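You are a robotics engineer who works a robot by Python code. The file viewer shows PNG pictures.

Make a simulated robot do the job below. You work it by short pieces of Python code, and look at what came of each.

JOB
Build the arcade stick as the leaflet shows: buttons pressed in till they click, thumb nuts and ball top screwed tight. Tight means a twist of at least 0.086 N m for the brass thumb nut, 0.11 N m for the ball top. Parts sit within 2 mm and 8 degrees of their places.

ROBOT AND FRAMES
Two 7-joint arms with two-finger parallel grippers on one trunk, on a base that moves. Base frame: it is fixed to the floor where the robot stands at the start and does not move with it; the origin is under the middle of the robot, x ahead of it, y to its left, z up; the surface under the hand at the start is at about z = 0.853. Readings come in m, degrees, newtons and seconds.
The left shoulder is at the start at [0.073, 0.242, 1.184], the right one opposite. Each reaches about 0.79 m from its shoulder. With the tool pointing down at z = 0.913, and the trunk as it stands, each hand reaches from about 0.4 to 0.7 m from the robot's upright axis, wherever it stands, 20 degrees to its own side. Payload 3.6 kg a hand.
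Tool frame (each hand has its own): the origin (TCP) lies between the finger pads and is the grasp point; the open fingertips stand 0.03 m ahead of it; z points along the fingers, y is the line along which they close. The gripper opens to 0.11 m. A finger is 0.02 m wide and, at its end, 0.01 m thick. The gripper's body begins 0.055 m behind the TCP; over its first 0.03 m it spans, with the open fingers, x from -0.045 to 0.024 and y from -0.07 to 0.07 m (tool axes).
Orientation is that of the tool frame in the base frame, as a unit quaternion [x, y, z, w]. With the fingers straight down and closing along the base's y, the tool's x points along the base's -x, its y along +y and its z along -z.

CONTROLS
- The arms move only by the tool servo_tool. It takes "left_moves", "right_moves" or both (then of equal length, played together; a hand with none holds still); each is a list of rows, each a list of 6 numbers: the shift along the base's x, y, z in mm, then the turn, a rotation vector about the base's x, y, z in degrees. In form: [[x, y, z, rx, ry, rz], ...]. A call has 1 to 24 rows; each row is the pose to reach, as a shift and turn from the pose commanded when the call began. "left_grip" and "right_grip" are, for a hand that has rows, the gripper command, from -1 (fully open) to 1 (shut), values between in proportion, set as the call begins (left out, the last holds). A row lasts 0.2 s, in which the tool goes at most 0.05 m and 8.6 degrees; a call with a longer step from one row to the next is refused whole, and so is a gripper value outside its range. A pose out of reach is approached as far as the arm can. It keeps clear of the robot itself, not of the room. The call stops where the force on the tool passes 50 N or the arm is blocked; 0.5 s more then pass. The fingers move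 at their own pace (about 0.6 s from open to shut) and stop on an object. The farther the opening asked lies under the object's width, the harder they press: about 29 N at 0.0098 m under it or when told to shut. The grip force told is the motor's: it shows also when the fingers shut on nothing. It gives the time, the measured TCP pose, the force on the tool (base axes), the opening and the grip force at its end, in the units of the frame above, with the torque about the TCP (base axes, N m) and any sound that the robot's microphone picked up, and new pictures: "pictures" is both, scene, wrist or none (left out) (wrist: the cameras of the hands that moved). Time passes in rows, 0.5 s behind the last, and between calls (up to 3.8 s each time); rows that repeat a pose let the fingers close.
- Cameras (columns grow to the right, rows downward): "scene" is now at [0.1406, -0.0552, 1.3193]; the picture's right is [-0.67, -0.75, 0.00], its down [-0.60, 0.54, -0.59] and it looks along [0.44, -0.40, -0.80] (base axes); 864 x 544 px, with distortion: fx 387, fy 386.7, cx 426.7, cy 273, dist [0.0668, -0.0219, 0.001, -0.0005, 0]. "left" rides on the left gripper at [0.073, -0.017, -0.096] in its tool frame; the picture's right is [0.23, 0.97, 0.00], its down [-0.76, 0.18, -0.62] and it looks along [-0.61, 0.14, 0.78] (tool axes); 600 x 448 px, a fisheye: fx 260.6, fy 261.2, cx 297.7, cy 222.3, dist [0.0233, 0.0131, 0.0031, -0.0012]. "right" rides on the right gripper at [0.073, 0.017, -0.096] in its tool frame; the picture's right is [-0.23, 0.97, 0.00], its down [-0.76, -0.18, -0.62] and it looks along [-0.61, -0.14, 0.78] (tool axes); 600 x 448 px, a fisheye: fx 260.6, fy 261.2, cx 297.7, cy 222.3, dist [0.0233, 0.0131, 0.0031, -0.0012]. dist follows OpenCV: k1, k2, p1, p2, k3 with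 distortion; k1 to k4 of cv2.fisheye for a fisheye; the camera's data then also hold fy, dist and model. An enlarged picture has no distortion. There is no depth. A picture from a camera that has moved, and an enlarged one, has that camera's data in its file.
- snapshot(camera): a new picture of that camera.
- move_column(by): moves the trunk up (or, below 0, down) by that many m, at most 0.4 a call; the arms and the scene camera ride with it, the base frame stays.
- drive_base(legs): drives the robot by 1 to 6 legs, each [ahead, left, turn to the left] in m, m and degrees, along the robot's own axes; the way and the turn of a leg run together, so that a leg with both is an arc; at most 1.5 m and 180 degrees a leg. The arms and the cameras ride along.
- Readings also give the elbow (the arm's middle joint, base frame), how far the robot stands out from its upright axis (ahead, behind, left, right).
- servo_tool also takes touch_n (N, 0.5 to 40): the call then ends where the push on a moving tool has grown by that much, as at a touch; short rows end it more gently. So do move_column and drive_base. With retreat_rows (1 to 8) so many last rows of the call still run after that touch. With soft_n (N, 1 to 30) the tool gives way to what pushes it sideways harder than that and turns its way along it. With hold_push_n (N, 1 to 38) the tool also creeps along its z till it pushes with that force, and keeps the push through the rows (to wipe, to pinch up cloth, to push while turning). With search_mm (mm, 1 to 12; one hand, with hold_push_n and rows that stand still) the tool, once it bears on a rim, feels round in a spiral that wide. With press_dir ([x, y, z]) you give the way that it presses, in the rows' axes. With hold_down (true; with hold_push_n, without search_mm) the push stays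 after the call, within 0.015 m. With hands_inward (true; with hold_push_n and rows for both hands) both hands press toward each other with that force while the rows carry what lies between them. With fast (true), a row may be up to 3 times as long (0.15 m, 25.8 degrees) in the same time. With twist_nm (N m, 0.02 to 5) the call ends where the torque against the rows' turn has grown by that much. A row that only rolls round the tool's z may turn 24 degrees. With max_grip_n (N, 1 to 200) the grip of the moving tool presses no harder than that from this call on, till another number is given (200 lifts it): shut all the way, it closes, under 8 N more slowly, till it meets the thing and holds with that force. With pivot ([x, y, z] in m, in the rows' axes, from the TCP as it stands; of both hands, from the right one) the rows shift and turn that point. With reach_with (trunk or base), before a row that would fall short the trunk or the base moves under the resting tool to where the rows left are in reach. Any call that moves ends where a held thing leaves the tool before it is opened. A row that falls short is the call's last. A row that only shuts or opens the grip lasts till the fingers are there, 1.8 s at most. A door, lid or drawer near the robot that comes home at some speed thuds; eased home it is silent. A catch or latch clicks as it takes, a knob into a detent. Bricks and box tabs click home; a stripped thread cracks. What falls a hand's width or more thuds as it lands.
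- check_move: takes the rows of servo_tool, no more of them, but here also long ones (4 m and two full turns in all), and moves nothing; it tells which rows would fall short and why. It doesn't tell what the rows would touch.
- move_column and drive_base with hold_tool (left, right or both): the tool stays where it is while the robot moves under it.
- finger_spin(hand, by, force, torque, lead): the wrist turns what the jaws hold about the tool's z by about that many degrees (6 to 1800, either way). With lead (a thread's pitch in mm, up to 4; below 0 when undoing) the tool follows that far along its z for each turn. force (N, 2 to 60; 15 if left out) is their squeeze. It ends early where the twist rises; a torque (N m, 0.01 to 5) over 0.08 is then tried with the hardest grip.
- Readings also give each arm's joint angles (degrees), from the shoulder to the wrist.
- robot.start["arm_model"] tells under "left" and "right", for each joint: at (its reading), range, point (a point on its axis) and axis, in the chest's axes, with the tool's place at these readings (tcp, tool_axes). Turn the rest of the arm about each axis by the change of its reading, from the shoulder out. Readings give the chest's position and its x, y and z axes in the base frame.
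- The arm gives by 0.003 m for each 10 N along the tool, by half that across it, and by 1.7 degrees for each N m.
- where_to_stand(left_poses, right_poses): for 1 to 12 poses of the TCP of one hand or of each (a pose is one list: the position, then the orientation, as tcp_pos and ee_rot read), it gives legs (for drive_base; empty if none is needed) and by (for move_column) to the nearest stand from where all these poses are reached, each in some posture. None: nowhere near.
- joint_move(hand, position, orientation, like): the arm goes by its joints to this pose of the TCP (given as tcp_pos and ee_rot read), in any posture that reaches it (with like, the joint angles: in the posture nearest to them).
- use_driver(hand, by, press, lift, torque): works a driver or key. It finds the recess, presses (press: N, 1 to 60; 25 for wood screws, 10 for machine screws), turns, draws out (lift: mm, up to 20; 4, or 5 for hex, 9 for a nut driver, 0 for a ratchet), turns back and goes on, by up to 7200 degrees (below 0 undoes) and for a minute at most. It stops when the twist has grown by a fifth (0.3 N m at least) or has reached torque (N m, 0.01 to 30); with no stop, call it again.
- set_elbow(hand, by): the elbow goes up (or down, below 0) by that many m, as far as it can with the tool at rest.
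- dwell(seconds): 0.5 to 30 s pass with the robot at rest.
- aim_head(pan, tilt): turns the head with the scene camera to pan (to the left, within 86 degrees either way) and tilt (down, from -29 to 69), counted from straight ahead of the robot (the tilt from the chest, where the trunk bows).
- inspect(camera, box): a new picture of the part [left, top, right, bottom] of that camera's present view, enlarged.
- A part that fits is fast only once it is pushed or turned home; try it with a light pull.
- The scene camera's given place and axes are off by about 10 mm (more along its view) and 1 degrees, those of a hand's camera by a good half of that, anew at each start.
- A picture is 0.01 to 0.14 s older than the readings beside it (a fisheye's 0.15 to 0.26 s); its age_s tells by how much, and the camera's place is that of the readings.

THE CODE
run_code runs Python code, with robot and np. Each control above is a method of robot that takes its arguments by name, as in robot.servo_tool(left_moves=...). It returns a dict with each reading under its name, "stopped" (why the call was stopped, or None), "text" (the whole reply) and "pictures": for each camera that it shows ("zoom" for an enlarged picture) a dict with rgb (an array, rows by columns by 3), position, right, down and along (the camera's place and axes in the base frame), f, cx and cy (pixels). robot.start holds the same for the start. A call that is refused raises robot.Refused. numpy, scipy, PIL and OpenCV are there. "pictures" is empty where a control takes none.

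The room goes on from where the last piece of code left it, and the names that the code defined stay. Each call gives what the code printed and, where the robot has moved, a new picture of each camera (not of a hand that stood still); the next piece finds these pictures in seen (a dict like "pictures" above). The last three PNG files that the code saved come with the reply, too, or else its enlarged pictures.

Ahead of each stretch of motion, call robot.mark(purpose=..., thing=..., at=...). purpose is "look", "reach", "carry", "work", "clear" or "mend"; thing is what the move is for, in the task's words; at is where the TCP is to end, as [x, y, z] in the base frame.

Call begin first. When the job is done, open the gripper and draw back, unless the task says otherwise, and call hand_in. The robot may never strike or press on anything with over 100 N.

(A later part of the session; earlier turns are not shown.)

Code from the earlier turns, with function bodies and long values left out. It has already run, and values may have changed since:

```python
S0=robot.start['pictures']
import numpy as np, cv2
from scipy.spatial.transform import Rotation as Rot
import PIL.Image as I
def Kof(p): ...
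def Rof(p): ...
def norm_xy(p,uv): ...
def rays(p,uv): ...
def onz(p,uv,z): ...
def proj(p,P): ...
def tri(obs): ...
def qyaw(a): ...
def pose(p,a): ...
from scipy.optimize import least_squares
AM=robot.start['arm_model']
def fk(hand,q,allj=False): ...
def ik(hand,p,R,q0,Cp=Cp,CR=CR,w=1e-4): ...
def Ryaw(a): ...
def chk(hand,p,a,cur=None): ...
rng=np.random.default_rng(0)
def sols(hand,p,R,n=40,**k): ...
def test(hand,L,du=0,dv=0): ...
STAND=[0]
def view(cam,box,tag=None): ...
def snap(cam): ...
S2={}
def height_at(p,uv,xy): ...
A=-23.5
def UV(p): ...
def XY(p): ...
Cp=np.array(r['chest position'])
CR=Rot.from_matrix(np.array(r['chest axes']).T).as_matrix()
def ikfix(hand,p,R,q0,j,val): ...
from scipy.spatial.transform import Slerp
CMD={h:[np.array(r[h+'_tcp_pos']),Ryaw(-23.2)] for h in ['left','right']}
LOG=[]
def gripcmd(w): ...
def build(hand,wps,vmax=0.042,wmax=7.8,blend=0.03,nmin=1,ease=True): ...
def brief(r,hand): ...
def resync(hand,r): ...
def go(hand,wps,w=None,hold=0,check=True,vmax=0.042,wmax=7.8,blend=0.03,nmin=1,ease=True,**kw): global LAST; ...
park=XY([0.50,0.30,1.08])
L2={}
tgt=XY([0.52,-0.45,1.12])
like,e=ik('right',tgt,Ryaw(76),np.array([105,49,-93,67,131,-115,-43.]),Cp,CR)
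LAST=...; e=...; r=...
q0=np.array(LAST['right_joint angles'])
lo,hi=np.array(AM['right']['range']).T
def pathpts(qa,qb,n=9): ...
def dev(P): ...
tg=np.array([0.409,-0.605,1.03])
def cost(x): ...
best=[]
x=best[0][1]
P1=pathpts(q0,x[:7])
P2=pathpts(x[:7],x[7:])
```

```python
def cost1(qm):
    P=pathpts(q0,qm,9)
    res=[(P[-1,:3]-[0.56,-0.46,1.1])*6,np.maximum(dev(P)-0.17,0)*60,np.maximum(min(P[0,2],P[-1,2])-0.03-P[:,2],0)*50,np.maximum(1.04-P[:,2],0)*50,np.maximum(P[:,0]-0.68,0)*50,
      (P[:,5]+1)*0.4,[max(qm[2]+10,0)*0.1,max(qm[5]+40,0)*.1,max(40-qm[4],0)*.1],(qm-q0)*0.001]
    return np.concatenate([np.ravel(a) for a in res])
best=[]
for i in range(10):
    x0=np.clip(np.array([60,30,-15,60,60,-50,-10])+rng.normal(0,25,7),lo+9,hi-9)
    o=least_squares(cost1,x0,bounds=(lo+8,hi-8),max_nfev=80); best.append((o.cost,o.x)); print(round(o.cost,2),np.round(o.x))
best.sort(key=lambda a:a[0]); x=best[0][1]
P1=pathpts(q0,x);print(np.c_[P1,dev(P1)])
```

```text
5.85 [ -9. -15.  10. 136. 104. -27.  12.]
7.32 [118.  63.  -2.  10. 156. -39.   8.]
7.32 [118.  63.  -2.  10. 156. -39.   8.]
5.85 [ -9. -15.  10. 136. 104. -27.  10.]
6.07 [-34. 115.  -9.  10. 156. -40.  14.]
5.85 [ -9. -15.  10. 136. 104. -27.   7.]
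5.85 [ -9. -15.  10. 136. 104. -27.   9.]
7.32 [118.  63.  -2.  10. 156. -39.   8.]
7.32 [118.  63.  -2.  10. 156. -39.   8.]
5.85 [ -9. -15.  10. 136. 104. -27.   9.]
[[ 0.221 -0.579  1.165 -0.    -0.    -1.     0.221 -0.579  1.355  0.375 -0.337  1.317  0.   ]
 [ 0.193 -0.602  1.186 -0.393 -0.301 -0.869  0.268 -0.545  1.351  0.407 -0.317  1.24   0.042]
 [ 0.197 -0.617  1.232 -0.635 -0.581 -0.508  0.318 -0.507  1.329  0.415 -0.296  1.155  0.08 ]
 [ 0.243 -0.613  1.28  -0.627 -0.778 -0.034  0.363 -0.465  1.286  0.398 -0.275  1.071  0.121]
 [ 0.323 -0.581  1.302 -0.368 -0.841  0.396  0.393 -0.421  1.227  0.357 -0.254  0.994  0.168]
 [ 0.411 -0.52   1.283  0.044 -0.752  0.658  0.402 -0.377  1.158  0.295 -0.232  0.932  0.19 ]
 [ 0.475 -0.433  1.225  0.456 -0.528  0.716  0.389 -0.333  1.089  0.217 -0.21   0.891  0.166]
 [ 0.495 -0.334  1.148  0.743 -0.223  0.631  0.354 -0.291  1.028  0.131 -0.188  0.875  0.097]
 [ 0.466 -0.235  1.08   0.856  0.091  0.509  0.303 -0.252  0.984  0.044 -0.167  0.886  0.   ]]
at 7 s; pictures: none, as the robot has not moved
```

```python
def cost(x):
    qm,qe=x[:7],x[7:]
    P1=pathpts(q0,qm,7);P2=pathpts(qm,qe,7)
    T,RR=fk('right',qe); T=Cp+CR@T;RR=CR@RR
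    P=np.r_[P1,P2]
    res=[(T-tg)*100,Rot.from_matrix(RR@Ryaw(76).T).as_rotvec()*30,
      np.maximum(dev(P1)-0.15,0)*50,np.maximum(dev(P2)-0.15,0)*50,
      np.maximum(min(P1[0,2],P1[-1,2])-0.03-P1[:,2],0)*50,np.maximum(1.02-P[:,2],0)*50,np.maximum(P[:,0]-0.70,0)*50,np.maximum(1.05-P[:,8],0)*50,
      np.linalg.norm(np.diff(P[:,:3],axis=0),axis=1)*8,(P[:,5]+1)*0.2,
      [max(qe[2]+40,0)*0.1,max(qe[5]+60,0)*.1,max(abs(qe[5])-150,0)*.1,max(abs(qe[4])-150,0)*.1],(qm-(q0+qe)/2)*0.006]
    return np.concatenate([np.ravel(a) for a in res])
best=[]
import time;t0=time.time()
for i in range(10):
    qe=np.array([81,44,-50,68,123,-143,-28.]); qm=np.array([70,15,30,70,70,0,0])+rng.normal(0,1,7)*[25,15,35,25,50,50,5]
    x0=np.clip(np.r_[qm,qe],np.r_[lo,lo]+9,np.r_[hi,hi]-9)
    o=least_squares(cost,x0,bounds=(np.r_[lo,lo]+8,np.r_[hi,hi]-8),max_nfev=40); best.append((o.cost,o.x)); print(round(o.cost,2),np.round(o.x))
    if time.time()-t0>50: break
best.sort(key=lambda a:a[0]); x=best[0][1]
P1=pathpts(q0,x[:7]);P2=pathpts(x[:7],x[7:]);print(np.c_[P1,dev(P1)]);print(np.c_[P2,dev(P2)])
```

```text
3.88 [   6.    8.   83.  126.  124.  -78.   -5.   77.   41.  -40.   68.  123. -152.  -22.]
3.88 [   6.    8.   83.  126.  124.  -79.   -5.   77.   41.  -40.   68.  123. -152.  -22.]
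3.88 [   6.    8.   83.  126.  124.  -78.   -5.   77.   41.  -40.   68.  123. -152.  -22.]
4.14 [   9.   15.   89.  114.  114.  -65.   -5.   77.   40.  -39.   68.  123. -152.  -22.]
4.41 [  10.   16.   39.  118.   30.   23.   -5.   77.   41.  -40.   68.  122. -152.  -23.]
4.3 [  44.   60.   90.   30.  109.  -90.   -5.   78.   41.  -41.   67.  123. -151.  -23.]
5.08 [  93.   38.  108.   10.  -29.   23.   -5.   77.   39.  -38.   67.  122. -154.  -22.]
4.11 [   3.   16.   89.  113.  120.  -67.   -5.   77.   41.  -40.   68.  123. -152.  -22.]
4.13 [  11.   29.   84.   92.  133.  -70.   -5.   77.   41.  -40.   68.  123. -152.  -23.]
3.88 [   6.    8.   83.  126.  124.  -78.   -5.   77.   41.  -40.   68.  123. -152.  -22.]
[[ 0.221 -0.579  1.165 -0.    -0.    -1.     0.221 -0.579  1.355  0.375 -0.337  1.317  0.   ]
 [ 0.181 -0.617  1.141 -0.394 -0.218 -0.893  0.256 -0.576  1.311  0.401 -0.334  1.245  0.06 ]
 [ 0.15  -0.659  1.148 -0.665 -0.459 -0.588  0.276 -0.572  1.26   0.408 -0.331  1.168  0.108]
 [ 0.142 -0.693  1.179 -0.735 -0.66  -0.155  0.281 -0.568  1.208  0.395 -0.328  1.092  0.14 ]
 [ 0.163 -0.708  1.215 -0.574 -0.764  0.294  0.271 -0.563  1.159  0.362 -0.326  1.021  0.15 ]
 [ 0.208 -0.699  1.238 -0.218 -0.74   0.637  0.249 -0.558  1.117  0.313 -0.323  0.961  0.14 ]
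 [ 0.261 -0.664  1.232  0.236 -0.586  0.775  0.216 -0.553  1.084  0.25  -0.32   0.915  0.115]
 [ 0.303 -0.611  1.192  0.66  -0.337  0.672  0.178 -0.547  1.064  0.177 -0.318  0.887  0.075]
 [ 0.313 -0.55   1.125  0.931 -0.051  0.361  0.136 -0.541  1.056  0.099 -0.315  0.879  0.   ]]
[[ 0.313 -0.55   1.125  0.931 -0.051  0.361  0.136 -0.541  1.056  0.099 -0.315  0.879  0.   ]
 [ 0.409 -0.506  1.12   0.918  0.241  0.316  0.235 -0.552  1.06   0.153 -0.334  0.887  0.024]
 [ 0.488 -0.443  1.122  0.829  0.519  0.209  0.331 -0.542  1.082  0.203 -0.351  0.906  0.054]
 [ 0.545 -0.375  1.121  0.685  0.728  0.024  0.415 -0.513  1.116  0.247 -0.366  0.932  0.087]
 [ 0.581 -0.318  1.109  0.519  0.824 -0.228  0.482 -0.475  1.152  0.284 -0.38   0.964  0.112]
 [ 0.602 -0.286  1.086  0.363  0.781 -0.508  0.533 -0.435  1.182  0.312 -0.392  1.     0.12 ]
 [ 0.615 -0.288  1.058  0.232  0.604 -0.763  0.57  -0.403  1.203  0.333 -0.404  1.038  0.108]
 [ 0.62  -0.325  1.036  0.119  0.325 -0.938  0.597 -0.387  1.214  0.345 -0.417  1.076  0.067]
 [ 0.616 -0.392  1.029  0.004  0.001 -1.     0.615 -0.392  1.219  0.349 -0.429  1.113  0.   ]]
at 7 s; pictures: none, as the robot has not moved
```

```python
tg=XY([0.585,-0.40,1.04])
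def cost(x):
    qm,qe=x[:7],x[7:]
    P1=pathpts(q0,qm,7);P2=pathpts(qm,qe,7)
    T,RR=fk('right',qe); T=Cp+CR@T;RR=CR@RR
    P=np.r_[P1,P2]
    res=[(T-tg)*100,Rot.from_matrix(RR@Ryaw(55).T).as_rotvec()*30,
      np.maximum(dev(P1)-0.16,0)*50,np.maximum(dev(P2)-0.16,0)*50,
      np.maximum(min(P1[0,2],P1[-1,2])-0.02-P1[:,2],0)*50,np.maximum(1.035-P[:,2],0)*50,np.maximum(P[:,0]-0.66,0)*50,np.maximum(1.08-P[:,8],0)*50,np.maximum(0.93-P[:,11],0)*30,
      np.linalg.norm(np.diff(P[:,:3],axis=0),axis=1)*8,(P[:,5]+1)*0.2,
      [max(qe[2]+65,0)*0.1,max(qe[5]+60,0)*.1,max(abs(qe[5])-150,0)*.1,max(abs(qe[4])-150,0)*.1],(qm-(q0+qe)/2)*0.006]
    return np.concatenate([np.ravel(a) for a in res])
o=least_squares(cost,x,bounds=(np.r_[lo,lo]+8,np.r_[hi,hi]-8),max_nfev=80); x=o.x; print(o.cost,np.round(x))
P1=pathpts(q0,x[:7]);P2=pathpts(x[:7],x[7:]);print(np.c_[P1,dev(P1)]);print(np.c_[P2,dev(P2)])
```

```text
4.377019247023312 [   5.   52.   86.   62.  142. -101.    3.   87.   53.  -63.   77.  129. -134.   -7.]
[[ 0.221 -0.579  1.165 -0.    -0.    -1.     0.221 -0.579  1.355  0.375 -0.337  1.317  0.   ]
 [ 0.178 -0.66   1.147 -0.427 -0.265 -0.865  0.259 -0.61   1.312  0.391 -0.362  1.242  0.075]
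 [ 0.155 -0.746  1.163 -0.655 -0.559 -0.509  0.279 -0.64   1.26   0.385 -0.387  1.168  0.131]
 [ 0.164 -0.818  1.195 -0.614 -0.787 -0.057  0.281 -0.668  1.206  0.359 -0.41   1.102  0.158]
 [ 0.201 -0.861  1.225 -0.336 -0.875  0.348  0.265 -0.695  1.159  0.317 -0.432  1.048  0.161]
 [ 0.25  -0.871  1.236  0.078 -0.795  0.602  0.236 -0.72   1.122  0.264 -0.453  1.012  0.147]
 [ 0.293 -0.85   1.225  0.497 -0.565  0.659  0.198 -0.742  1.1    0.206 -0.473  0.995  0.113]
 [ 0.313 -0.809  1.194  0.813 -0.244  0.529  0.159 -0.763  1.094  0.15  -0.49   0.997  0.062]
 [ 0.307 -0.764  1.152  0.961  0.088  0.262  0.124 -0.781  1.102  0.101 -0.506  1.014  0.   ]]
[[ 0.307 -0.764  1.152  0.961  0.088  0.262  0.124 -0.781  1.102  0.101 -0.506  1.014  0.   ]
 [ 0.404 -0.704  1.132  0.942  0.318  0.107  0.225 -0.765  1.111  0.141 -0.505  1.016  0.041]
 [ 0.481 -0.632  1.118  0.852  0.52  -0.066  0.32  -0.731  1.13   0.179 -0.502  1.023  0.061]
 [ 0.537 -0.558  1.106  0.708  0.657 -0.258  0.402 -0.683  1.155  0.214 -0.498  1.037  0.064]
 [ 0.571 -0.491  1.094  0.538  0.704 -0.464  0.469 -0.624  1.182  0.245 -0.493  1.055  0.055]
 [ 0.589 -0.437  1.079  0.366  0.65  -0.666  0.519 -0.561  1.206  0.271 -0.487  1.077  0.041]
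 [ 0.594 -0.403  1.064  0.215  0.499 -0.839  0.553 -0.498  1.223  0.291 -0.482  1.102  0.026]
 [ 0.592 -0.391  1.05   0.093  0.273 -0.958  0.574 -0.443  1.232  0.306 -0.478  1.128  0.015]
 [ 0.585 -0.4    1.04  -0.     0.    -1.     0.585 -0.4    1.23   0.315 -0.475  1.156  0.   ]]
at 7 s; pictures: none, as the robot has not moved
```

```python
np.set_printoptions(precision=4)
qm,qe=x[:7],x[7:]
T,RR=fk('right',qm);T=Cp+CR@T;RR=CR@RR
robot.mark(purpose='reach',thing='lever unit',at=tg.tolist())
try:
    r=robot.joint_move(hand='right',position=T.tolist(),orientation=Rot.from_matrix(RR).as_quat().tolist(),like=qm.tolist())
    CMD['right']=[T,RR];STAND[0]+=1;LAST=r; brief(r,'right')
    r=robot.joint_move(hand='right',position=tg.tolist(),orientation=qyaw(55).tolist(),like=qe.tolist())
    CMD['right']=[tg,Ryaw(55)];STAND[0]+=1;LAST=r; brief(r,'right'); print(r['right_ee_rot'],qyaw(55))
except robot.Refused as e: print('refused',e)
```

```text
refused it found no way there; nothing moved
at 7 s; pictures: scene
```

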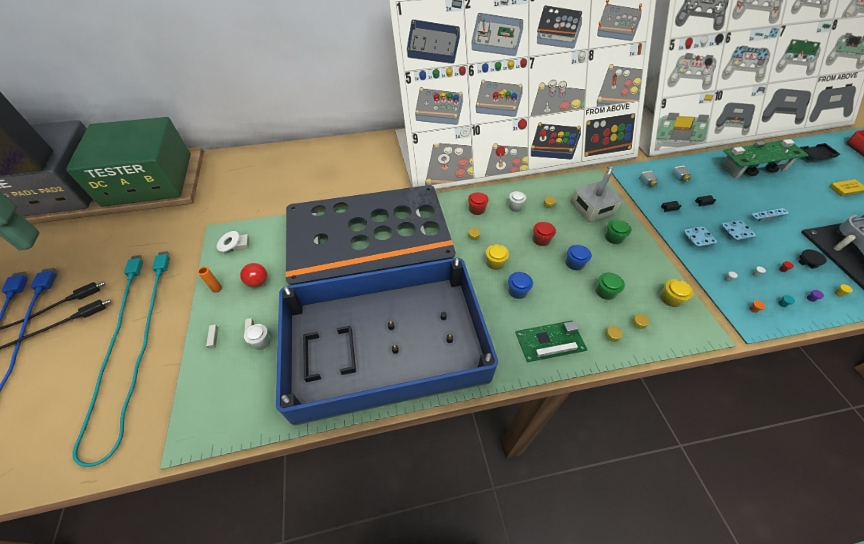

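```python
def rowof(hand,p,R):
    p0,R0=CMD[hand]; return [float(v) for v in np.r_[(np.array(p)-p0)*1000,Rot.from_matrix(R@R0.T).as_rotvec(degrees=True)]]
def jpath(qs,n):
    out=[]
    for a,b in zip(qs[:-1],qs[1:]):
        for t in np.linspace(0,1,n+1)[1:]:
            T,RR=fk('right',a+(b-a)*t); out.append((Cp+CR@T,CR@RR))
    return out
tail=[(np.array([0.409,-0.605,0.9]),Ryaw(76)),(np.array([0.409,-0.605,0.97]),Ryaw(76)),(XY([0.43,0.06,0.97]),Ryaw(66)),(XY([0.363,-0.12,0.95]),Ryaw(66))]
print(robot.check_move(right_moves=[rowof('right',*w) for w in jpath([q0,qm,qe],8)+tail])['text'])
print(robot.check_move(right_moves=[rowof('right',*w) for w in tail])['text'])
print(robot.check_move(right_moves=[rowof('right',XY([0.43,0.06,0.97]),Ryaw(-23))])['text'])
print(robot.check_move(right_moves=[rowof('right',XY([0.55,-0.3,0.92]),Ryaw(-23)),rowof('right',XY([0.43,0.06,0.95]),Ryaw(-23))])['text'])
import inspect as _i
print(robot.joint_move.__doc__)
```

```text
right hand would fall short: row 6 (row 6: the arm is stretched; short by 0.035 m and 236.0 degrees; another posture of the arm reaches the last pose; with reach_with the robot looks for a place from which the rows are in reach)
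right hand would fall short: row 3, 4 (row 3: joint 2, 3 at its end (1 is at the shoulder); short by 0.356 m and 7.0 degrees; another posture of the arm reaches the last pose; with reach_with the robot looks for a place from which the rows are in reach)
right hand would fall short: row 1 (row 1: joint 2, 4, 6 at its end (1 is at the shoulder); short by 0.461 m and 0.0 degrees; another posture of the arm reaches the last pose; with reach_with the robot looks for a place from which the rows are in reach)
right hand would fall short: row 2 (row 2: joint 2, 3 at its end (1 is at the shoulder); short by 0.357 m and 0.0 degrees; another posture of the arm reaches the last pose; with reach_with the robot looks for a place from which the rows are in reach)
None
at 7 s; pictures: scene
```

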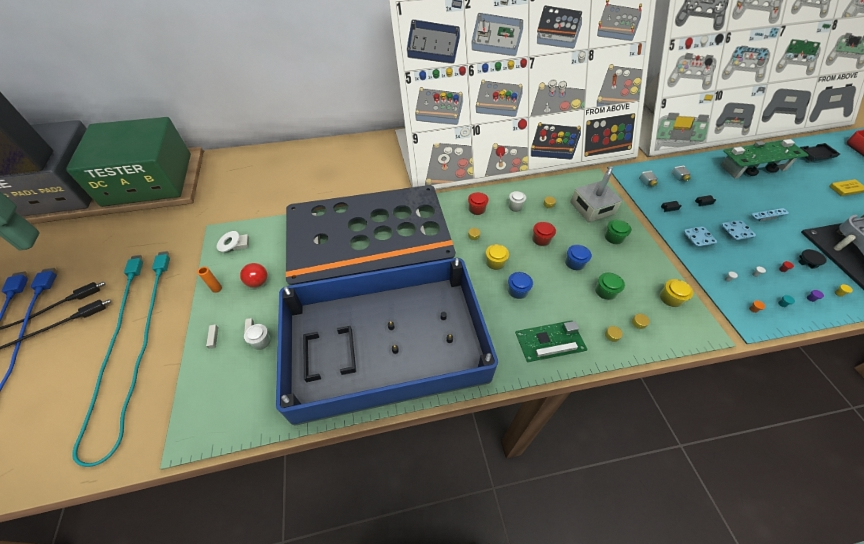

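```python
import itertools
def tiltR(az,tilt,yaw):
    # tool pointing down, tilted by tilt toward base azimuth az
    ax=np.array([np.sin(np.radians(az)),-np.cos(np.radians(az)),0])
    return Rot.from_rotvec(ax*np.radians(tilt)).as_matrix()@Ryaw(yaw)
print(tiltR(0,90,0)[:,2])
tail=[(tg,Ryaw(55)),(np.array([0.409,-0.605,0.9]),Ryaw(76)),(XY([0.43,0.06,0.97]),Ryaw(66))]
t0=time.time();res=[]
for tilt in [50,70,90,110]:
  for az in [-120,-90,-60,-30,0]:
    for m in [(0.45,-0.6,1.12),(0.4,-0.75,1.1)]:
        t=robot.check_move(right_moves=[rowof('right',*w) for w in [(XY(m),tiltR(az,tilt,15))]+tail])['text']
        if 'every' in t: print('OK',tilt,az,m)
        res.append((tilt,az,m,t[:120]))
    if time.time()-t0>80: break
print(time.time()-t0,len(res))
for a in res: print(a)
```

```text
[ 1.  0. -0.]
28.29624080657959 40
(50, -120, (0.45, -0.6, 1.12), 'right hand would fall short: row 4 (row 4: joint 2, 6 at its end (1 is at the shoulder); short by 0.35 m and 7.0 degrees')
(50, -120, (0.4, -0.75, 1.1), 'right hand would fall short: row 4 (row 4: joint 2, 6 at its end (1 is at the shoulder); short by 0.351 m and 7.0 degree')
(50, -90, (0.45, -0.6, 1.12), 'right hand would fall short: row 4 (row 4: joint 2, 6 at its end (1 is at the shoulder); short by 0.35 m and 7.0 degrees')
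(50, -90, (0.4, -0.75, 1.1), 'right hand would fall short: row 4 (row 4: joint 2, 6 at its end (1 is at the shoulder); short by 0.351 m and 7.0 degree')
(50, -60, (0.45, -0.6, 1.12), 'right hand would fall short: row 4 (row 4: joint 2, 6 at its end (1 is at the shoulder); short by 0.35 m and 7.0 degrees')
(50, -60, (0.4, -0.75, 1.1), 'right hand would fall short: row 4 (row 4: joint 2, 3 at its end (1 is at the shoulder); short by 0.356 m and 7.0 degree')
(50, -30, (0.45, -0.6, 1.12), 'right hand would fall short: row 4 (row 4: joint 2, 3 at its end (1 is at the shoulder); short by 0.356 m and 7.0 degree')
(50, -30, (0.4, -0.75, 1.1), 'right hand would fall short: row 4 (row 4: joint 2, 3 at its end (1 is at the shoulder); short by 0.356 m and 7.0 degree')
(50, 0, (0.45, -0.6, 1.12), 'right hand would fall short: row 4 (row 4: joint 2, 3 at its end (1 is at the shoulder); short by 0.356 m and 7.0 degree')
(50, 0, (0.4, -0.75, 1.1), 'right hand would fall short: row 4 (row 4: joint 2, 3 at its end (1 is at the shoulder); short by 0.356 m and 7.0 degree')
(70, -120, (0.45, -0.6, 1.12), 'right hand would fall short: row 4 (row 4: joint 2, 6 at its end (1 is at the shoulder); short by 0.351 m and 7.0 degree')
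(70, -120, (0.4, -0.75, 1.1), 'right hand would fall short: row 4 (row 4: joint 2, 6 at its end (1 is at the shoulder); short by 0.351 m and 7.0 degree')
(70, -90, (0.45, -0.6, 1.12), 'right hand would fall short: row 4 (row 4: joint 2, 6 at its end (1 is at the shoulder); short by 0.351 m and 7.0 degree')
(70, -90, (0.4, -0.75, 1.1), 'right hand would fall short: row 4 (row 4: joint 2, 6 at its end (1 is at the shoulder); short by 0.351 m and 7.0 degree')
(70, -60, (0.45, -0.6, 1.12), 'right hand would fall short: row 4 (row 4: joint 2, 6 at its end (1 is at the shoulder); short by 0.351 m and 7.0 degree')
(70, -60, (0.4, -0.75, 1.1), 'right hand would fall short: row 4 (row 4: joint 2, 3 at its end (1 is at the shoulder); short by 0.355 m and 7.0 degree')
(70, -30, (0.45, -0.6, 1.12), 'right hand would fall short: row 4 (row 4: joint 2, 3 at its end (1 is at the shoulder); short by 0.355 m and 7.0 degree')
(70, -30, (0.4, -0.75, 1.1), 'right hand would fall short: row 4 (row 4: joint 2, 3 at its end (1 is at the shoulder); short by 0.355 m and 7.0 degree')
(70, 0, (0.45, -0.6, 1.12), 'right hand would fall short: row 4 (row 4: joint 2, 3 at its end (1 is at the shoulder); short by 0.355 m and 7.0 degree')
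(70, 0, (0.4, -0.75, 1.1), 'right hand would fall short: row 4 (row 4: joint 2, 3 at its end (1 is at the shoulder); short by 0.355 m and 7.0 degree')
(90, -120, (0.45, -0.6, 1.12), 'right hand would fall short: row 4 (row 4: joint 2, 6 at its end (1 is at the shoulder); short by 0.351 m and 7.0 degree')
(90, -120, (0.4, -0.75, 1.1), 'right hand would fall short: row 4 (row 4: joint 2, 6 at its end (1 is at the shoulder); short by 0.351 m and 7.0 degree')
(90, -90, (0.45, -0.6, 1.12), 'right hand would fall short: row 4 (row 4: joint 2, 6 at its end (1 is at the shoulder); short by 0.351 m and 7.0 degree')
(90, -90, (0.4, -0.75, 1.1), 'right hand would fall short: row 4 (row 4: joint 2, 6 at its end (1 is at the shoulder); short by 0.351 m and 7.0 degree')
(90, -60, (0.45, -0.6, 1.12), 'right hand would fall short: row 4 (row 4: joint 2, 6 at its end (1 is at the shoulder); short by 0.351 m and 7.0 degree')
(90, -60, (0.4, -0.75, 1.1), 'right hand would fall short: row 4 (row 4: joint 2, 3 at its end (1 is at the shoulder); short by 0.356 m and 7.0 degree')
(90, -30, (0.45, -0.6, 1.12), 'right hand would fall short: row 4 (row 4: joint 2, 3 at its end (1 is at the shoulder); short by 0.356 m and 7.0 degree')
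(90, -30, (0.4, -0.75, 1.1), 'right hand would fall short: row 4 (row 4: joint 2, 3 at its end (1 is at the shoulder); short by 0.356 m and 7.0 degree')
(90, 0, (0.45, -0.6, 1.12), 'right hand would fall short: row 4 (row 4: joint 2, 3 at its end (1 is at the shoulder); short by 0.356 m and 7.0 degree')
(90, 0, (0.4, -0.75, 1.1), 'right hand would fall short: row 4 (row 4: joint 2, 6 at its end (1 is at the shoulder); short by 0.351 m and 7.0 degree')
(110, -120, (0.45, -0.6, 1.12), 'right hand would fall short: row 4 (row 4: joint 2, 6 at its end (1 is at the shoulder); short by 0.35 m and 7.0 degrees')
(110, -120, (0.4, -0.75, 1.1), 'right hand would fall short: row 4 (row 4: joint 2, 6 at its end (1 is at the shoulder); short by 0.35 m and 7.0 degrees')
(110, -90, (0.45, -0.6, 1.12), 'right hand would fall short: row 4 (row 4: joint 2, 6 at its end (1 is at the shoulder); short by 0.35 m and 7.0 degrees')
(110, -90, (0.4, -0.75, 1.1), 'right hand would fall short: row 4 (row 4: joint 2, 6 at its end (1 is at the shoulder); short by 0.35 m and 7.0 degrees')
(110, -60, (0.45, -0.6, 1.12), 'right hand would fall short: row 4 (row 4: joint 2, 3 at its end (1 is at the shoulder); short by 0.355 m and 7.0 degree')
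(110, -60, (0.4, -0.75, 1.1), 'right hand would fall short: row 4 (row 4: joint 2, 3 at its end (1 is at the shoulder); short by 0.355 m and 7.0 degree')
(110, -30, (0.45, -0.6, 1.12), 'right hand would fall short: row 4 (row 4: joint 2, 3 at its end (1 is at the shoulder); short by 0.355 m and 7.0 degree')
(110, -30, (0.4, -0.75, 1.1), 'right hand would fall short: row 4 (row 4: joint 2, 3 at its end (1 is at the shoulder); short by 0.355 m and 7.0 degree')
(110, 0, (0.45, -0.6, 1.12), 'right hand would fall short: row 4 (row 4: joint 2, 3 at its end (1 is at the shoulder); short by 0.355 m and 7.0 degree')
(110, 0, (0.4, -0.75, 1.1), 'right hand would fall short: row 1, 4 (row 1: joint 3 at its end (1 is at the shoulder); short by 0.006 m and 2.0 degree')
at 7 s; pictures: scene
```

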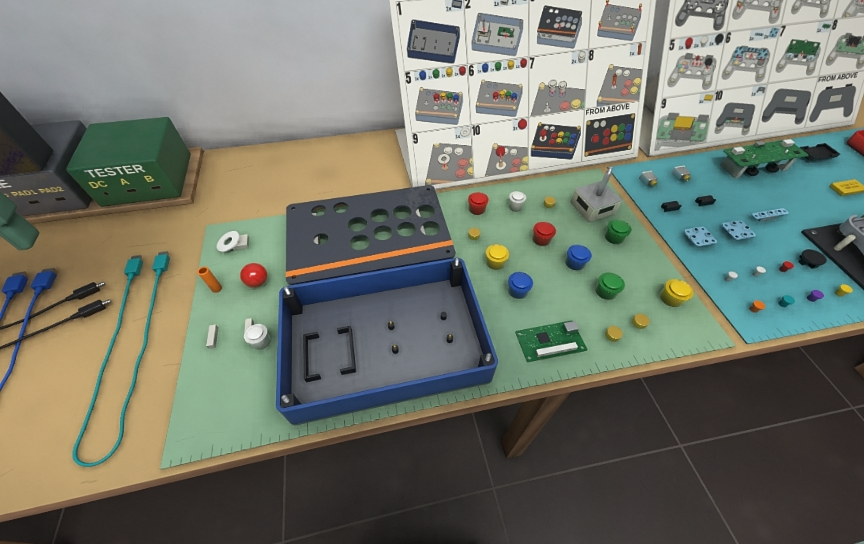

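```python
def devs(P):
    t=np.linspace(0,1,len(P))[:,None]; return np.linalg.norm(P[:,:3]-(P[0,:3]*(1-t)+P[-1,:3]*t),axis=1)
def cost(x,lim=0.14):
    qm,qe=x[:7],x[7:]
    P1=pathpts(q0,qm,7);P2=pathpts(qm,qe,7)
    T,RR=fk('right',qe); T=Cp+CR@T;RR=CR@RR
    P=np.r_[P1,P2]
    res=[(T-tg)*100,Rot.from_matrix(RR@Ryaw(55).T).as_rotvec()*30,
      np.maximum(devs(P1)-lim,0)*80,np.maximum(devs(P2)-lim,0)*80,
      np.maximum(min(P1[0,2],P1[-1,2])-0.015-P1[:,2],0)*80,np.maximum(1.035-P[:,2],0)*50,np.maximum(P[:,0]-0.68,0)*50,np.maximum(1.06-P[:,8],0)*50,np.maximum(0.92-P[:,11],0)*30,
      np.linalg.norm(np.diff(P[:,:3],axis=0),axis=1)*6,(P[:,5]+1)*0.1,
      [max(qe[2]+55,0)*0.1,max(qe[5]+60,0)*.1,max(abs(qe[5])-150,0)*.1,max(abs(qe[4])-150,0)*.1],(qm-(q0+qe)/2)*0.004]
    return np.concatenate([np.ravel(a) for a in res])
best=[];t0=time.time()
for i in range(12):
    qe_=np.array([87,53,-63,77,129,-134,-7.]); qm_=np.array([40,25,60,80,80,-30,0])+rng.normal(0,1,7)*[30,20,35,25,50,50,5]
    if i==0: qm_=qm
    x0=np.clip(np.r_[qm_,qe_],np.r_[lo,lo]+13,np.r_[hi,hi]-13)
    o=least_squares(cost,x0,bounds=(np.r_[lo,lo]+12,np.r_[hi,hi]-12),max_nfev=40); best.append((o.cost,o.x)); print(round(o.cost,2),np.round(o.x))
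    if time.time()-t0>60: break
best.sort(key=lambda a:a[0]); x=best[0][1]
np.set_printoptions(precision=3)
P1=pathpts(q0,x[:7]);P2=pathpts(x[:7],x[7:]);print(np.c_[P1,devs(P1)]);print(np.c_[P2,devs(P2)])
```

```text
3.03 [   4.   71.   94.   23.   83.  -49.    6.   81.   51.  -52.   77.  130. -144.   -2.]
3.02 [   4.   71.   91.   21.   88.  -47.    6.   81.   51.  -52.   77.  130. -144.   -2.]
3.08 [   3.   69.   98.   26.   78.  -53.    8.   81.   51.  -52.   77.  130. -144.   -2.]
3.0 [   5.   72.   90.   20.   90.  -45.    6.   81.   51.  -52.   77.  130. -143.   -2.]
3.0 [   5.   73.   90.   19.   90.  -45.    4.   81.   51.  -52.   77.  130. -143.   -2.]
2.99 [   6.   74.   87.   17.   94.  -42.    7.   81.   51.  -53.   77.  130. -143.   -2.]
3.0 [   5.   72.   90.   20.   90.  -45.    7.   81.   51.  -52.   77.  130. -143.   -2.]
3.02 [   4.   71.   91.   21.   88.  -47.    7.   81.   51.  -52.   77.  130. -143.   -2.]
3.1 [   2.   68.   96.   25.   85.  -52.    6.   81.   50.  -51.   77.  130. -144.   -1.]
3.0 [   5.   72.   90.   19.   88.  -45.    7.   81.   51.  -52.   77.  130. -143.   -2.]
3.0 [   9.   73.   89.   17.   87.  -43.    6.   81.   51.  -53.   77.  130. -143.   -2.]
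3.0 [   5.   72.   90.   20.   90.  -45.    6.   81.   51.  -52.   77.  130. -143.   -2.]
[[ 0.221 -0.579  1.165 -0.    -0.    -1.     0.221 -0.579  1.355  0.375 -0.337  1.317  0.   ]
 [ 0.184 -0.663  1.146 -0.436 -0.176 -0.883  0.267 -0.63   1.314  0.385 -0.376  1.242  0.051]
 [ 0.16  -0.753  1.144 -0.697 -0.399 -0.596  0.292 -0.677  1.257  0.37  -0.412  1.171  0.095]
 [ 0.155 -0.839  1.147 -0.733 -0.628 -0.261  0.294 -0.72   1.196  0.335 -0.446  1.112  0.127]
 [ 0.165 -0.913  1.144 -0.569 -0.822  0.011  0.273 -0.757  1.142  0.285 -0.476  1.073  0.144]
 [ 0.182 -0.967  1.132 -0.28  -0.947  0.157  0.236 -0.787  1.102  0.229 -0.502  1.056  0.141]
 [ 0.2   -0.998  1.113  0.053 -0.985  0.166  0.19  -0.811  1.082  0.175 -0.523  1.062  0.116]
 [ 0.215 -1.005  1.092  0.361 -0.931  0.06   0.146 -0.828  1.081  0.133 -0.539  1.086  0.069]
 [ 0.225 -0.989  1.073  0.597 -0.793 -0.12   0.112 -0.838  1.096  0.109 -0.55   1.124  0.   ]]
[[ 0.225 -0.989  1.073  0.597 -0.793 -0.12   0.112 -0.838  1.096  0.109 -0.55   1.124  0.   ]
 [ 0.312 -0.946  1.071  0.785 -0.594 -0.173  0.163 -0.833  1.104  0.129 -0.546  1.109  0.052]
 [ 0.403 -0.881  1.065  0.907 -0.329 -0.261  0.231 -0.818  1.115  0.154 -0.54   1.097  0.096]
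 [ 0.485 -0.795  1.058  0.925 -0.035 -0.378  0.309 -0.788  1.13   0.182 -0.532  1.09   0.128]
 [ 0.547 -0.697  1.052  0.824  0.228 -0.518  0.391 -0.74   1.151  0.211 -0.522  1.088  0.142]
 [ 0.584 -0.598  1.047  0.623  0.395 -0.675  0.466 -0.673  1.175  0.242 -0.51   1.091  0.136]
 [ 0.598 -0.51   1.042  0.374  0.414 -0.83   0.527 -0.589  1.199  0.271 -0.497  1.101  0.109]
 [ 0.595 -0.444  1.039  0.146  0.272 -0.951  0.567 -0.495  1.219  0.297 -0.483  1.117  0.063]
 [ 0.585 -0.401  1.04  -0.    -0.    -1.     0.585 -0.401  1.23   0.319 -0.468  1.137  0.   ]]
at 7 s; pictures: none, as the robot has not moved
```

```python
np.set_printoptions(precision=4)
# a middle posture less far to the side first, then the optimum
cands=[np.array([2,68,96,25,85,-52,6.]),x[:7]]
qe=np.array([87,53,-63,77,129,-134,-7.])
robot.mark(purpose='reach',thing='lever unit',at=tg.tolist())
done=False
for qm in cands:
    T,RR=fk('right',qm);T=Cp+CR@T;RR=CR@RR
    print(UV(T),devs(pathpts(q0,qm)).max(),devs(pathpts(qm,qe)).max())
    try:
        r=robot.joint_move(hand='right',position=T.tolist(),orientation=Rot.from_matrix(RR).as_quat().tolist(),like=qm.tolist())
        CMD['right']=[T,RR];STAND[0]+=1;LAST=r; brief(r,'right'); done=True; break
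    except robot.Refused as e: print('refused',e)
if done:
  try:
    r=robot.joint_move(hand='right',position=tg.tolist(),orientation=qyaw(55).tolist(),like=x[7:].tolist())
    CMD['right']=[tg,Ryaw(55)];STAND[0]+=1;LAST=r; brief(r,'right'); print(r['right_ee_rot'],qyaw(55))
  except robot.Refused as e: print('refused',e)
```

```text
[ 0.2069 -0.9729  1.0435] 0.142662096800395 0.16370970029727835
t 11.7 stop: None | tcp [-0.1978 -0.975   1.0439] cmd [-0.1982 -0.9747  1.0435] F [-0.2, 0.9, 0.1] M [-0.02, 0.04, -0.01] open 0.11 gf 0.0 q [4.9, 68.9, 99.6, 23.4, 80.6, -53.3, 4.3]
t 15.8 stop: None | tcp [ 0.3775 -0.5994  1.0397] cmd [ 0.377  -0.6001  1.04  ] F [0.7, 0.5, -0.4] M [-0.01, 0.03, -0.01] open 0.11 gf 0.0 q [82.7, 52.1, -55.1, 78.3, 129.5, -140.7, -3.0]
[-0.461, 0.887, -0.002, 0.0] [-0.4617  0.887   0.      0.    ]
at 16 s; pictures: scene, right
```

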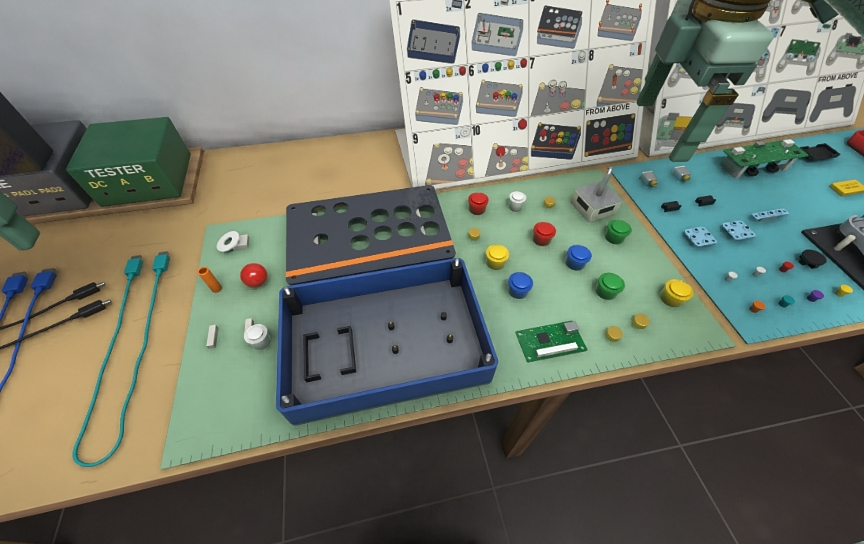

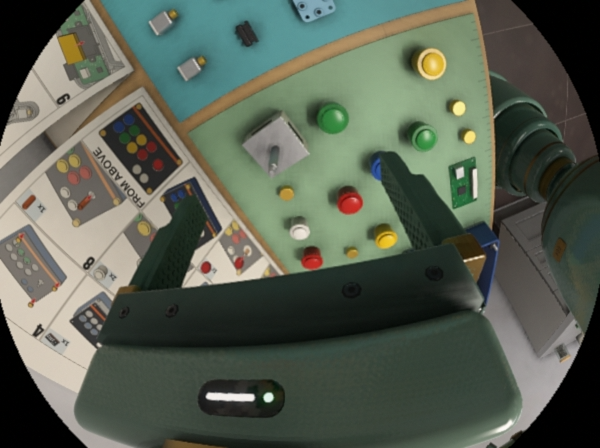

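```python
R1={}
for nm,box in dict(lever=[230,90,360,220],btn=[275,175,410,285],near=[395,35,495,155],pcb=[425,140,500,220],fL=[150,175,230,255],fR=[365,135,445,215]).items():
    R1[nm]=view('right',box,nm)
p=R1['lever']; print(p['position'],CMD['right'][1].T@(p['position']-CMD['right'][0]),CMD['right'][1].T@(p['position']-r['right_tcp_pos'])); print(CMD['right'][1].T@Rof(p))
for k in ['lever','btn','near']: I.fromarray(R1[k]['rgb']).save(k+'.png')
```

```text
[ 0.3201 -0.6491  1.1347] [ 0.0728  0.0185 -0.0947] [ 0.0736  0.0185 -0.095 ]
[[-0.2293 -0.762  -0.6056]
 [ 0.9733 -0.1763 -0.1467]
 [ 0.005  -0.6231  0.7822]]
at 16 s; pictures: lever.png, btn.png, near.png
```

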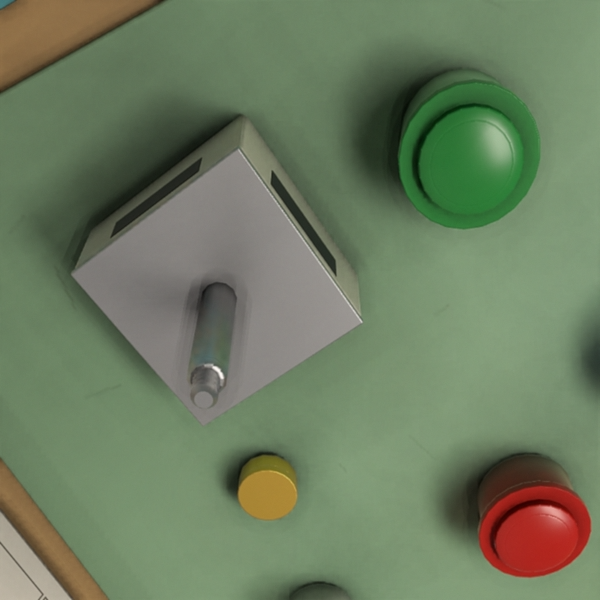

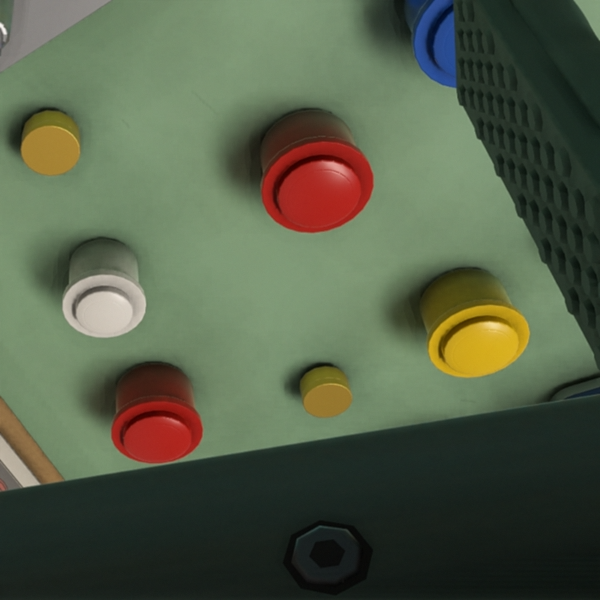

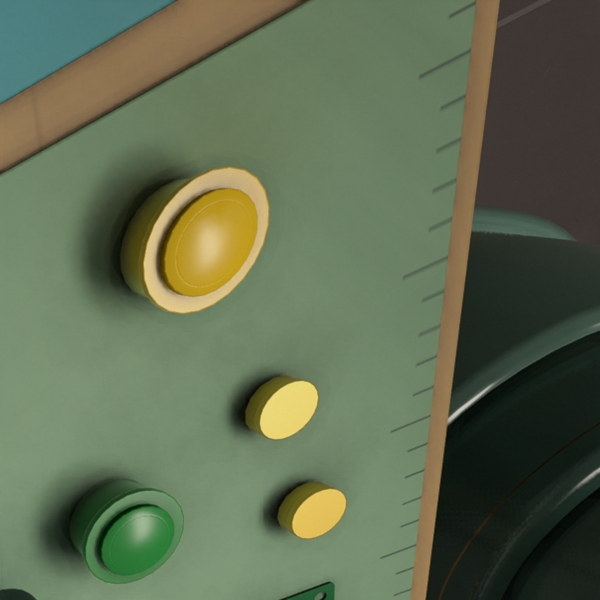

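```python
for k in ['fL','fR','pcb']: I.fromarray(R1[k]['rgb']).save(k+'.png')
```

```text
at 16 s; pictures: fL.png, fR.png, pcb.png
```

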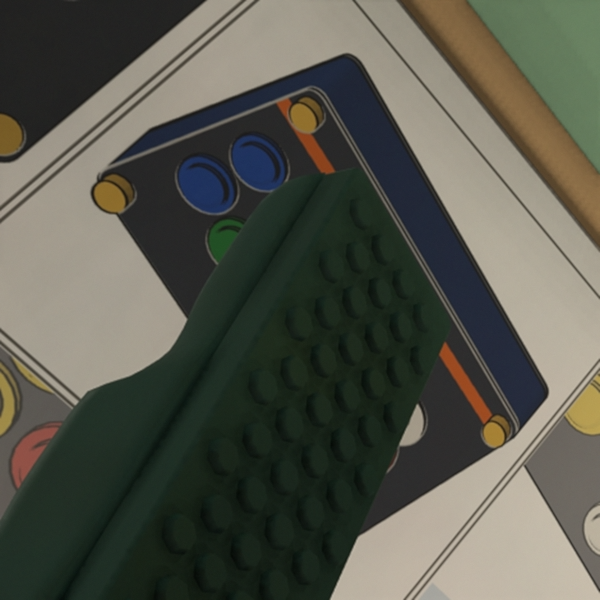

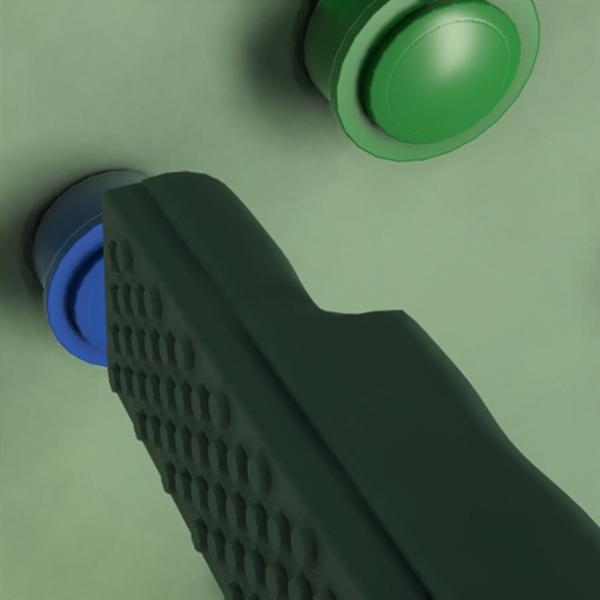

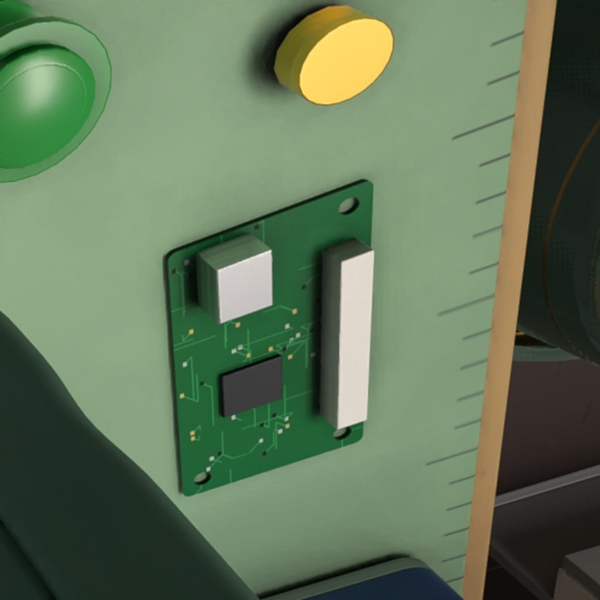

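```python
MR0={'right':np.array([[-0.228,-0.7611,-0.6072],[0.9736,-0.1784,-0.142],[0,-0.6235,0.7818]]),'left':np.array([[0.228,-0.7611,-0.6072],[0.9736,0.1784,0.142],[0,-0.6235,0.7818]])}
for k in MR0:
    u_,s__,vt_=np.linalg.svd(MR0[k]);MR0[k]=u_@vt_
MP0={'right':np.array([0.073,0.017,-0.096]),'left':np.array([0.073,-0.017,-0.096])}
DEL={'right':np.zeros(6),'left':np.zeros(6),'scene':np.zeros(6)}  # dpos (cam axes), drot (cam axes)
def setpose(p,pos,R):
    q=dict(p);q['position']=np.array(pos);q['right'],q['down'],q['along']=R[:,0],R[:,1],R[:,2];return q
def toolcam(p,d=None):
    h=p['cam'];d=DEL[h] if d is None else d
    return setpose(p,MP0[h]+MR0[h]@d[:3],MR0[h]@Rot.from_rotvec(d[3:]).as_matrix())
def draw(p,polys=(),pts=(),name='o.png',gamma=1.0,scale=1.5,crop=None):
    im=(255*(p['rgb']/255.)**gamma).astype(np.uint8)
    x0=y0=0
    if crop is not None: x0,y0,x1,y1=[int(v) for v in crop]; x0=max(x0,0);y0=max(y0,0); im=im[y0:y1,x0:x1]
    im=cv2.resize(im,None,fx=scale,fy=scale,interpolation=cv2.INTER_CUBIC); im=np.ascontiguousarray(im)
    f=lambda uv:((np.array(uv)-[x0,y0]+0.5)*scale-0.5)
    cols=[(255,0,255),(0,255,255),(255,255,0),(255,128,0),(0,255,0)]
    for i,P in enumerate(polys):
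        uv=f(proj(p,np.array(P))); cv2.polylines(im,[np.round(uv*16).astype(np.int32)],False,cols[i%5],1,cv2.LINE_AA,4)
    for uv in pts:
        cv2.circle(im,tuple(np.round(f(uv)*16).astype(int)),24,(255,0,0),-1,cv2.LINE_AA,4)
    I.fromarray(im).save(name)
def padpoly(y): return [(0.01,y,-0.04),(0.01,y,0.03),(-0.01,y,0.03),(-0.01,y,-0.04)]
R1['fL2']=view('right',[110,180,230,300]);R1['fR2']=view('right',[360,135,490,265])
draw(toolcam(R1['fL2']),[padpoly(-.055)],name='a.png',gamma=0.5)
draw(toolcam(R1['fR2']),[padpoly(.055)],name='b.png',gamma=0.5)
```

```text
at 16 s; pictures: a.png, b.png
```

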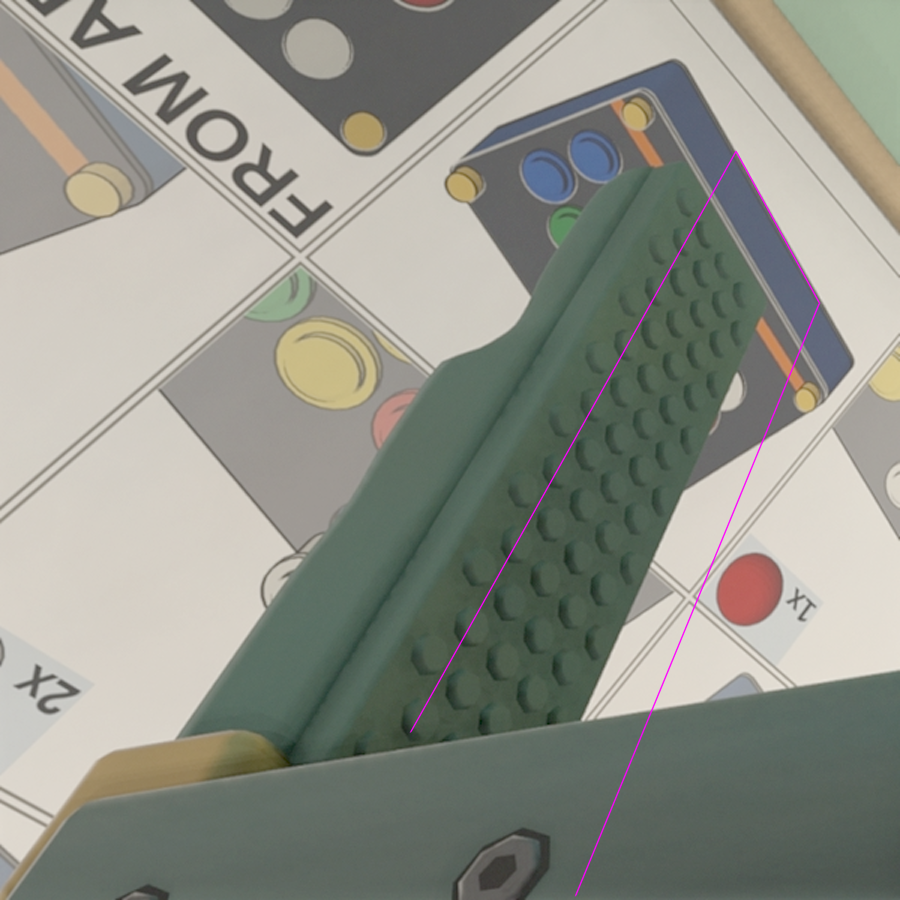

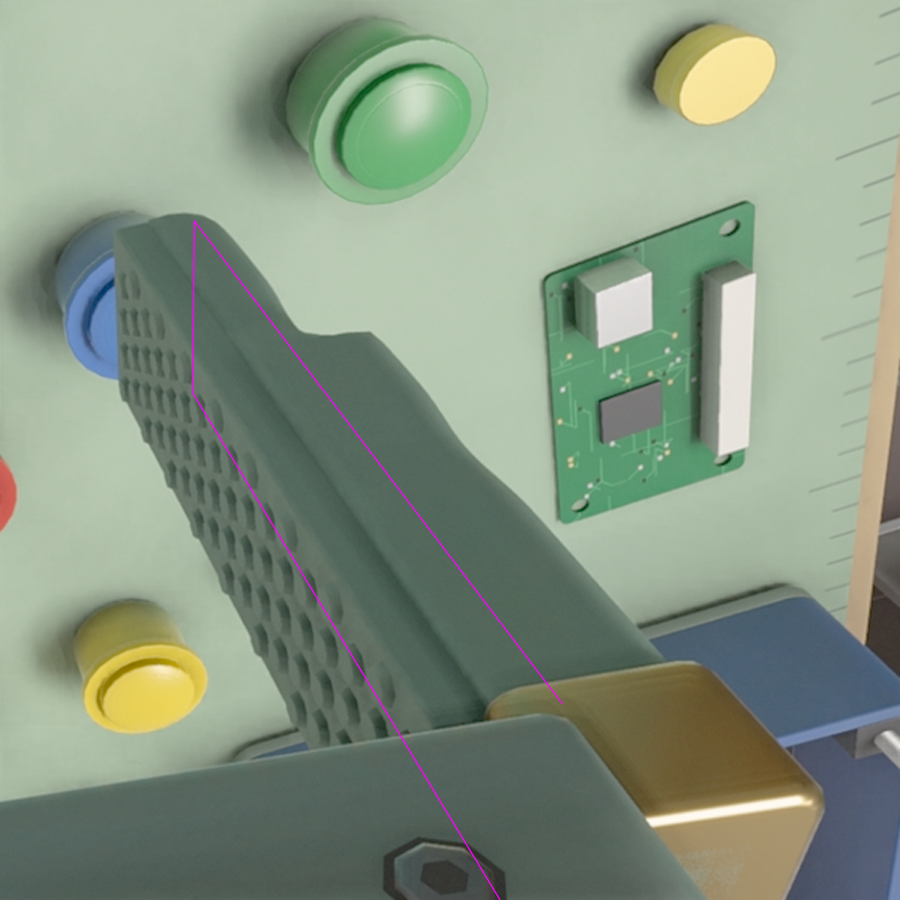

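```python
LFs=[view('scene',b,'leaf') for b in [[395,95,535,190],[510,85,650,175],[390,0,530,100],[510,0,650,95]]]
LFr=[view('right',b,'leaf') for b in [[85,85,205,205],[20,150,140,270],[170,175,285,290],[0,225,110,335]]]
# leaflet plane (rough): through its foot line and top corner
pa=onz(S0['scene'],(385,167),.853);pb=onz(S0['scene'],(589,128),.853);pc=XY([0.8978,-0.101,1.106])
e1=(pb-pa)/np.linalg.norm(pb-pa);n_=np.cross(e1,pc-pa);n_/=np.linalg.norm(n_);e2=np.cross(n_,e1)
def rect(p,o,e1,e2,W,H,res):
    gx,gy=np.meshgrid(np.arange(W)*res,np.arange(H)*res)
    P=o+gx[...,None]*e1+gy[...,None]*e2
    c=(P-p['position'])@Rof(p); mx=(p['f']*c[...,0]/c[...,2]+p['cx']).astype(np.float32);my=(p['f']*c[...,1]/c[...,2]+p['cy']).astype(np.float32)
    im=cv2.remap(p['rgb'],mx,my,cv2.INTER_CUBIC); h,w=p['rgb'].shape[:2]
    m=((mx>4)&(mx<w-5)&(my>4)&(my<h-5)).astype(np.uint8)*255
    return im,cv2.erode(m,np.ones((15,15))),mx,my
sift=cv2.SIFT_create()
def feats(p,o,e1,e2,W,H,res):
    im,m,mx,my=rect(p,o,e1,e2,W,H,res); g=cv2.cvtColor(im,cv2.COLOR_RGB2GRAY)
    k,d=sift.detectAndCompute(g,m)
    if not k: return None
    xy=np.array([a.pt for a in k],np.float32)
    uv=np.c_[cv2.remap(mx,xy[None,:,0].copy(),xy[None,:,1].copy(),cv2.INTER_LINEAR).ravel(),cv2.remap(my,xy[None,:,0].copy(),xy[None,:,1].copy(),cv2.INTER_LINEAR).ravel()]
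    return xy,uv,d
def match(fa,fb,gate):
    if fa is None or fb is None or len(fb[0])<3: return []
    mm=cv2.BFMatcher().knnMatch(fa[2],fb[2],k=2)
    g=[(a.queryIdx,a.trainIdx) for a,b in mm if a.distance<0.75*b.distance and np.linalg.norm(fa[0][a.queryIdx]-fb[0][a.trainIdx])<gate]
    if len(g)<8: return []
    g=np.array(g);Hm,inl=cv2.findHomography(fa[0][g[:,0]],fb[0][g[:,1]],cv2.RANSAC,1.5)
    return [] if inl is None or inl.sum()<8 else [(fa[1][i],fb[1][j]) for i,j in g[inl.ravel()>0]]
LP=(pa+e2*0.30-e1*0.02,e1,-e2,1500,1050,0.0003)
FS=[feats(p,*LP) for p in LFs];FR=[feats(p,*LP) for p in LFr]
OBS={}  # name -> list of (pic,uv,sigma)
n=0
for a,fa in zip(LFs,FS):
    for b,fb in zip(LFr,FR):
        m=match(fa,fb,120); print(len(m),end=' ')
        for i in rng.permutation(len(m))[:8]:
            OBS['lf%d'%n]=[(a,m[i][0],1.0),(b,m[i][1],1.0)];n+=1
print(n)
for k in ['btnA','btnC','pcb']: I.fromarray(S2[k]['rgb']).save(k+'.png')
```

```text
0 0 53 0 115 57 32 0 0 0 0 0 9 87 0 55 56
at 16 s; pictures: btnA.png, btnC.png, pcb.png
```

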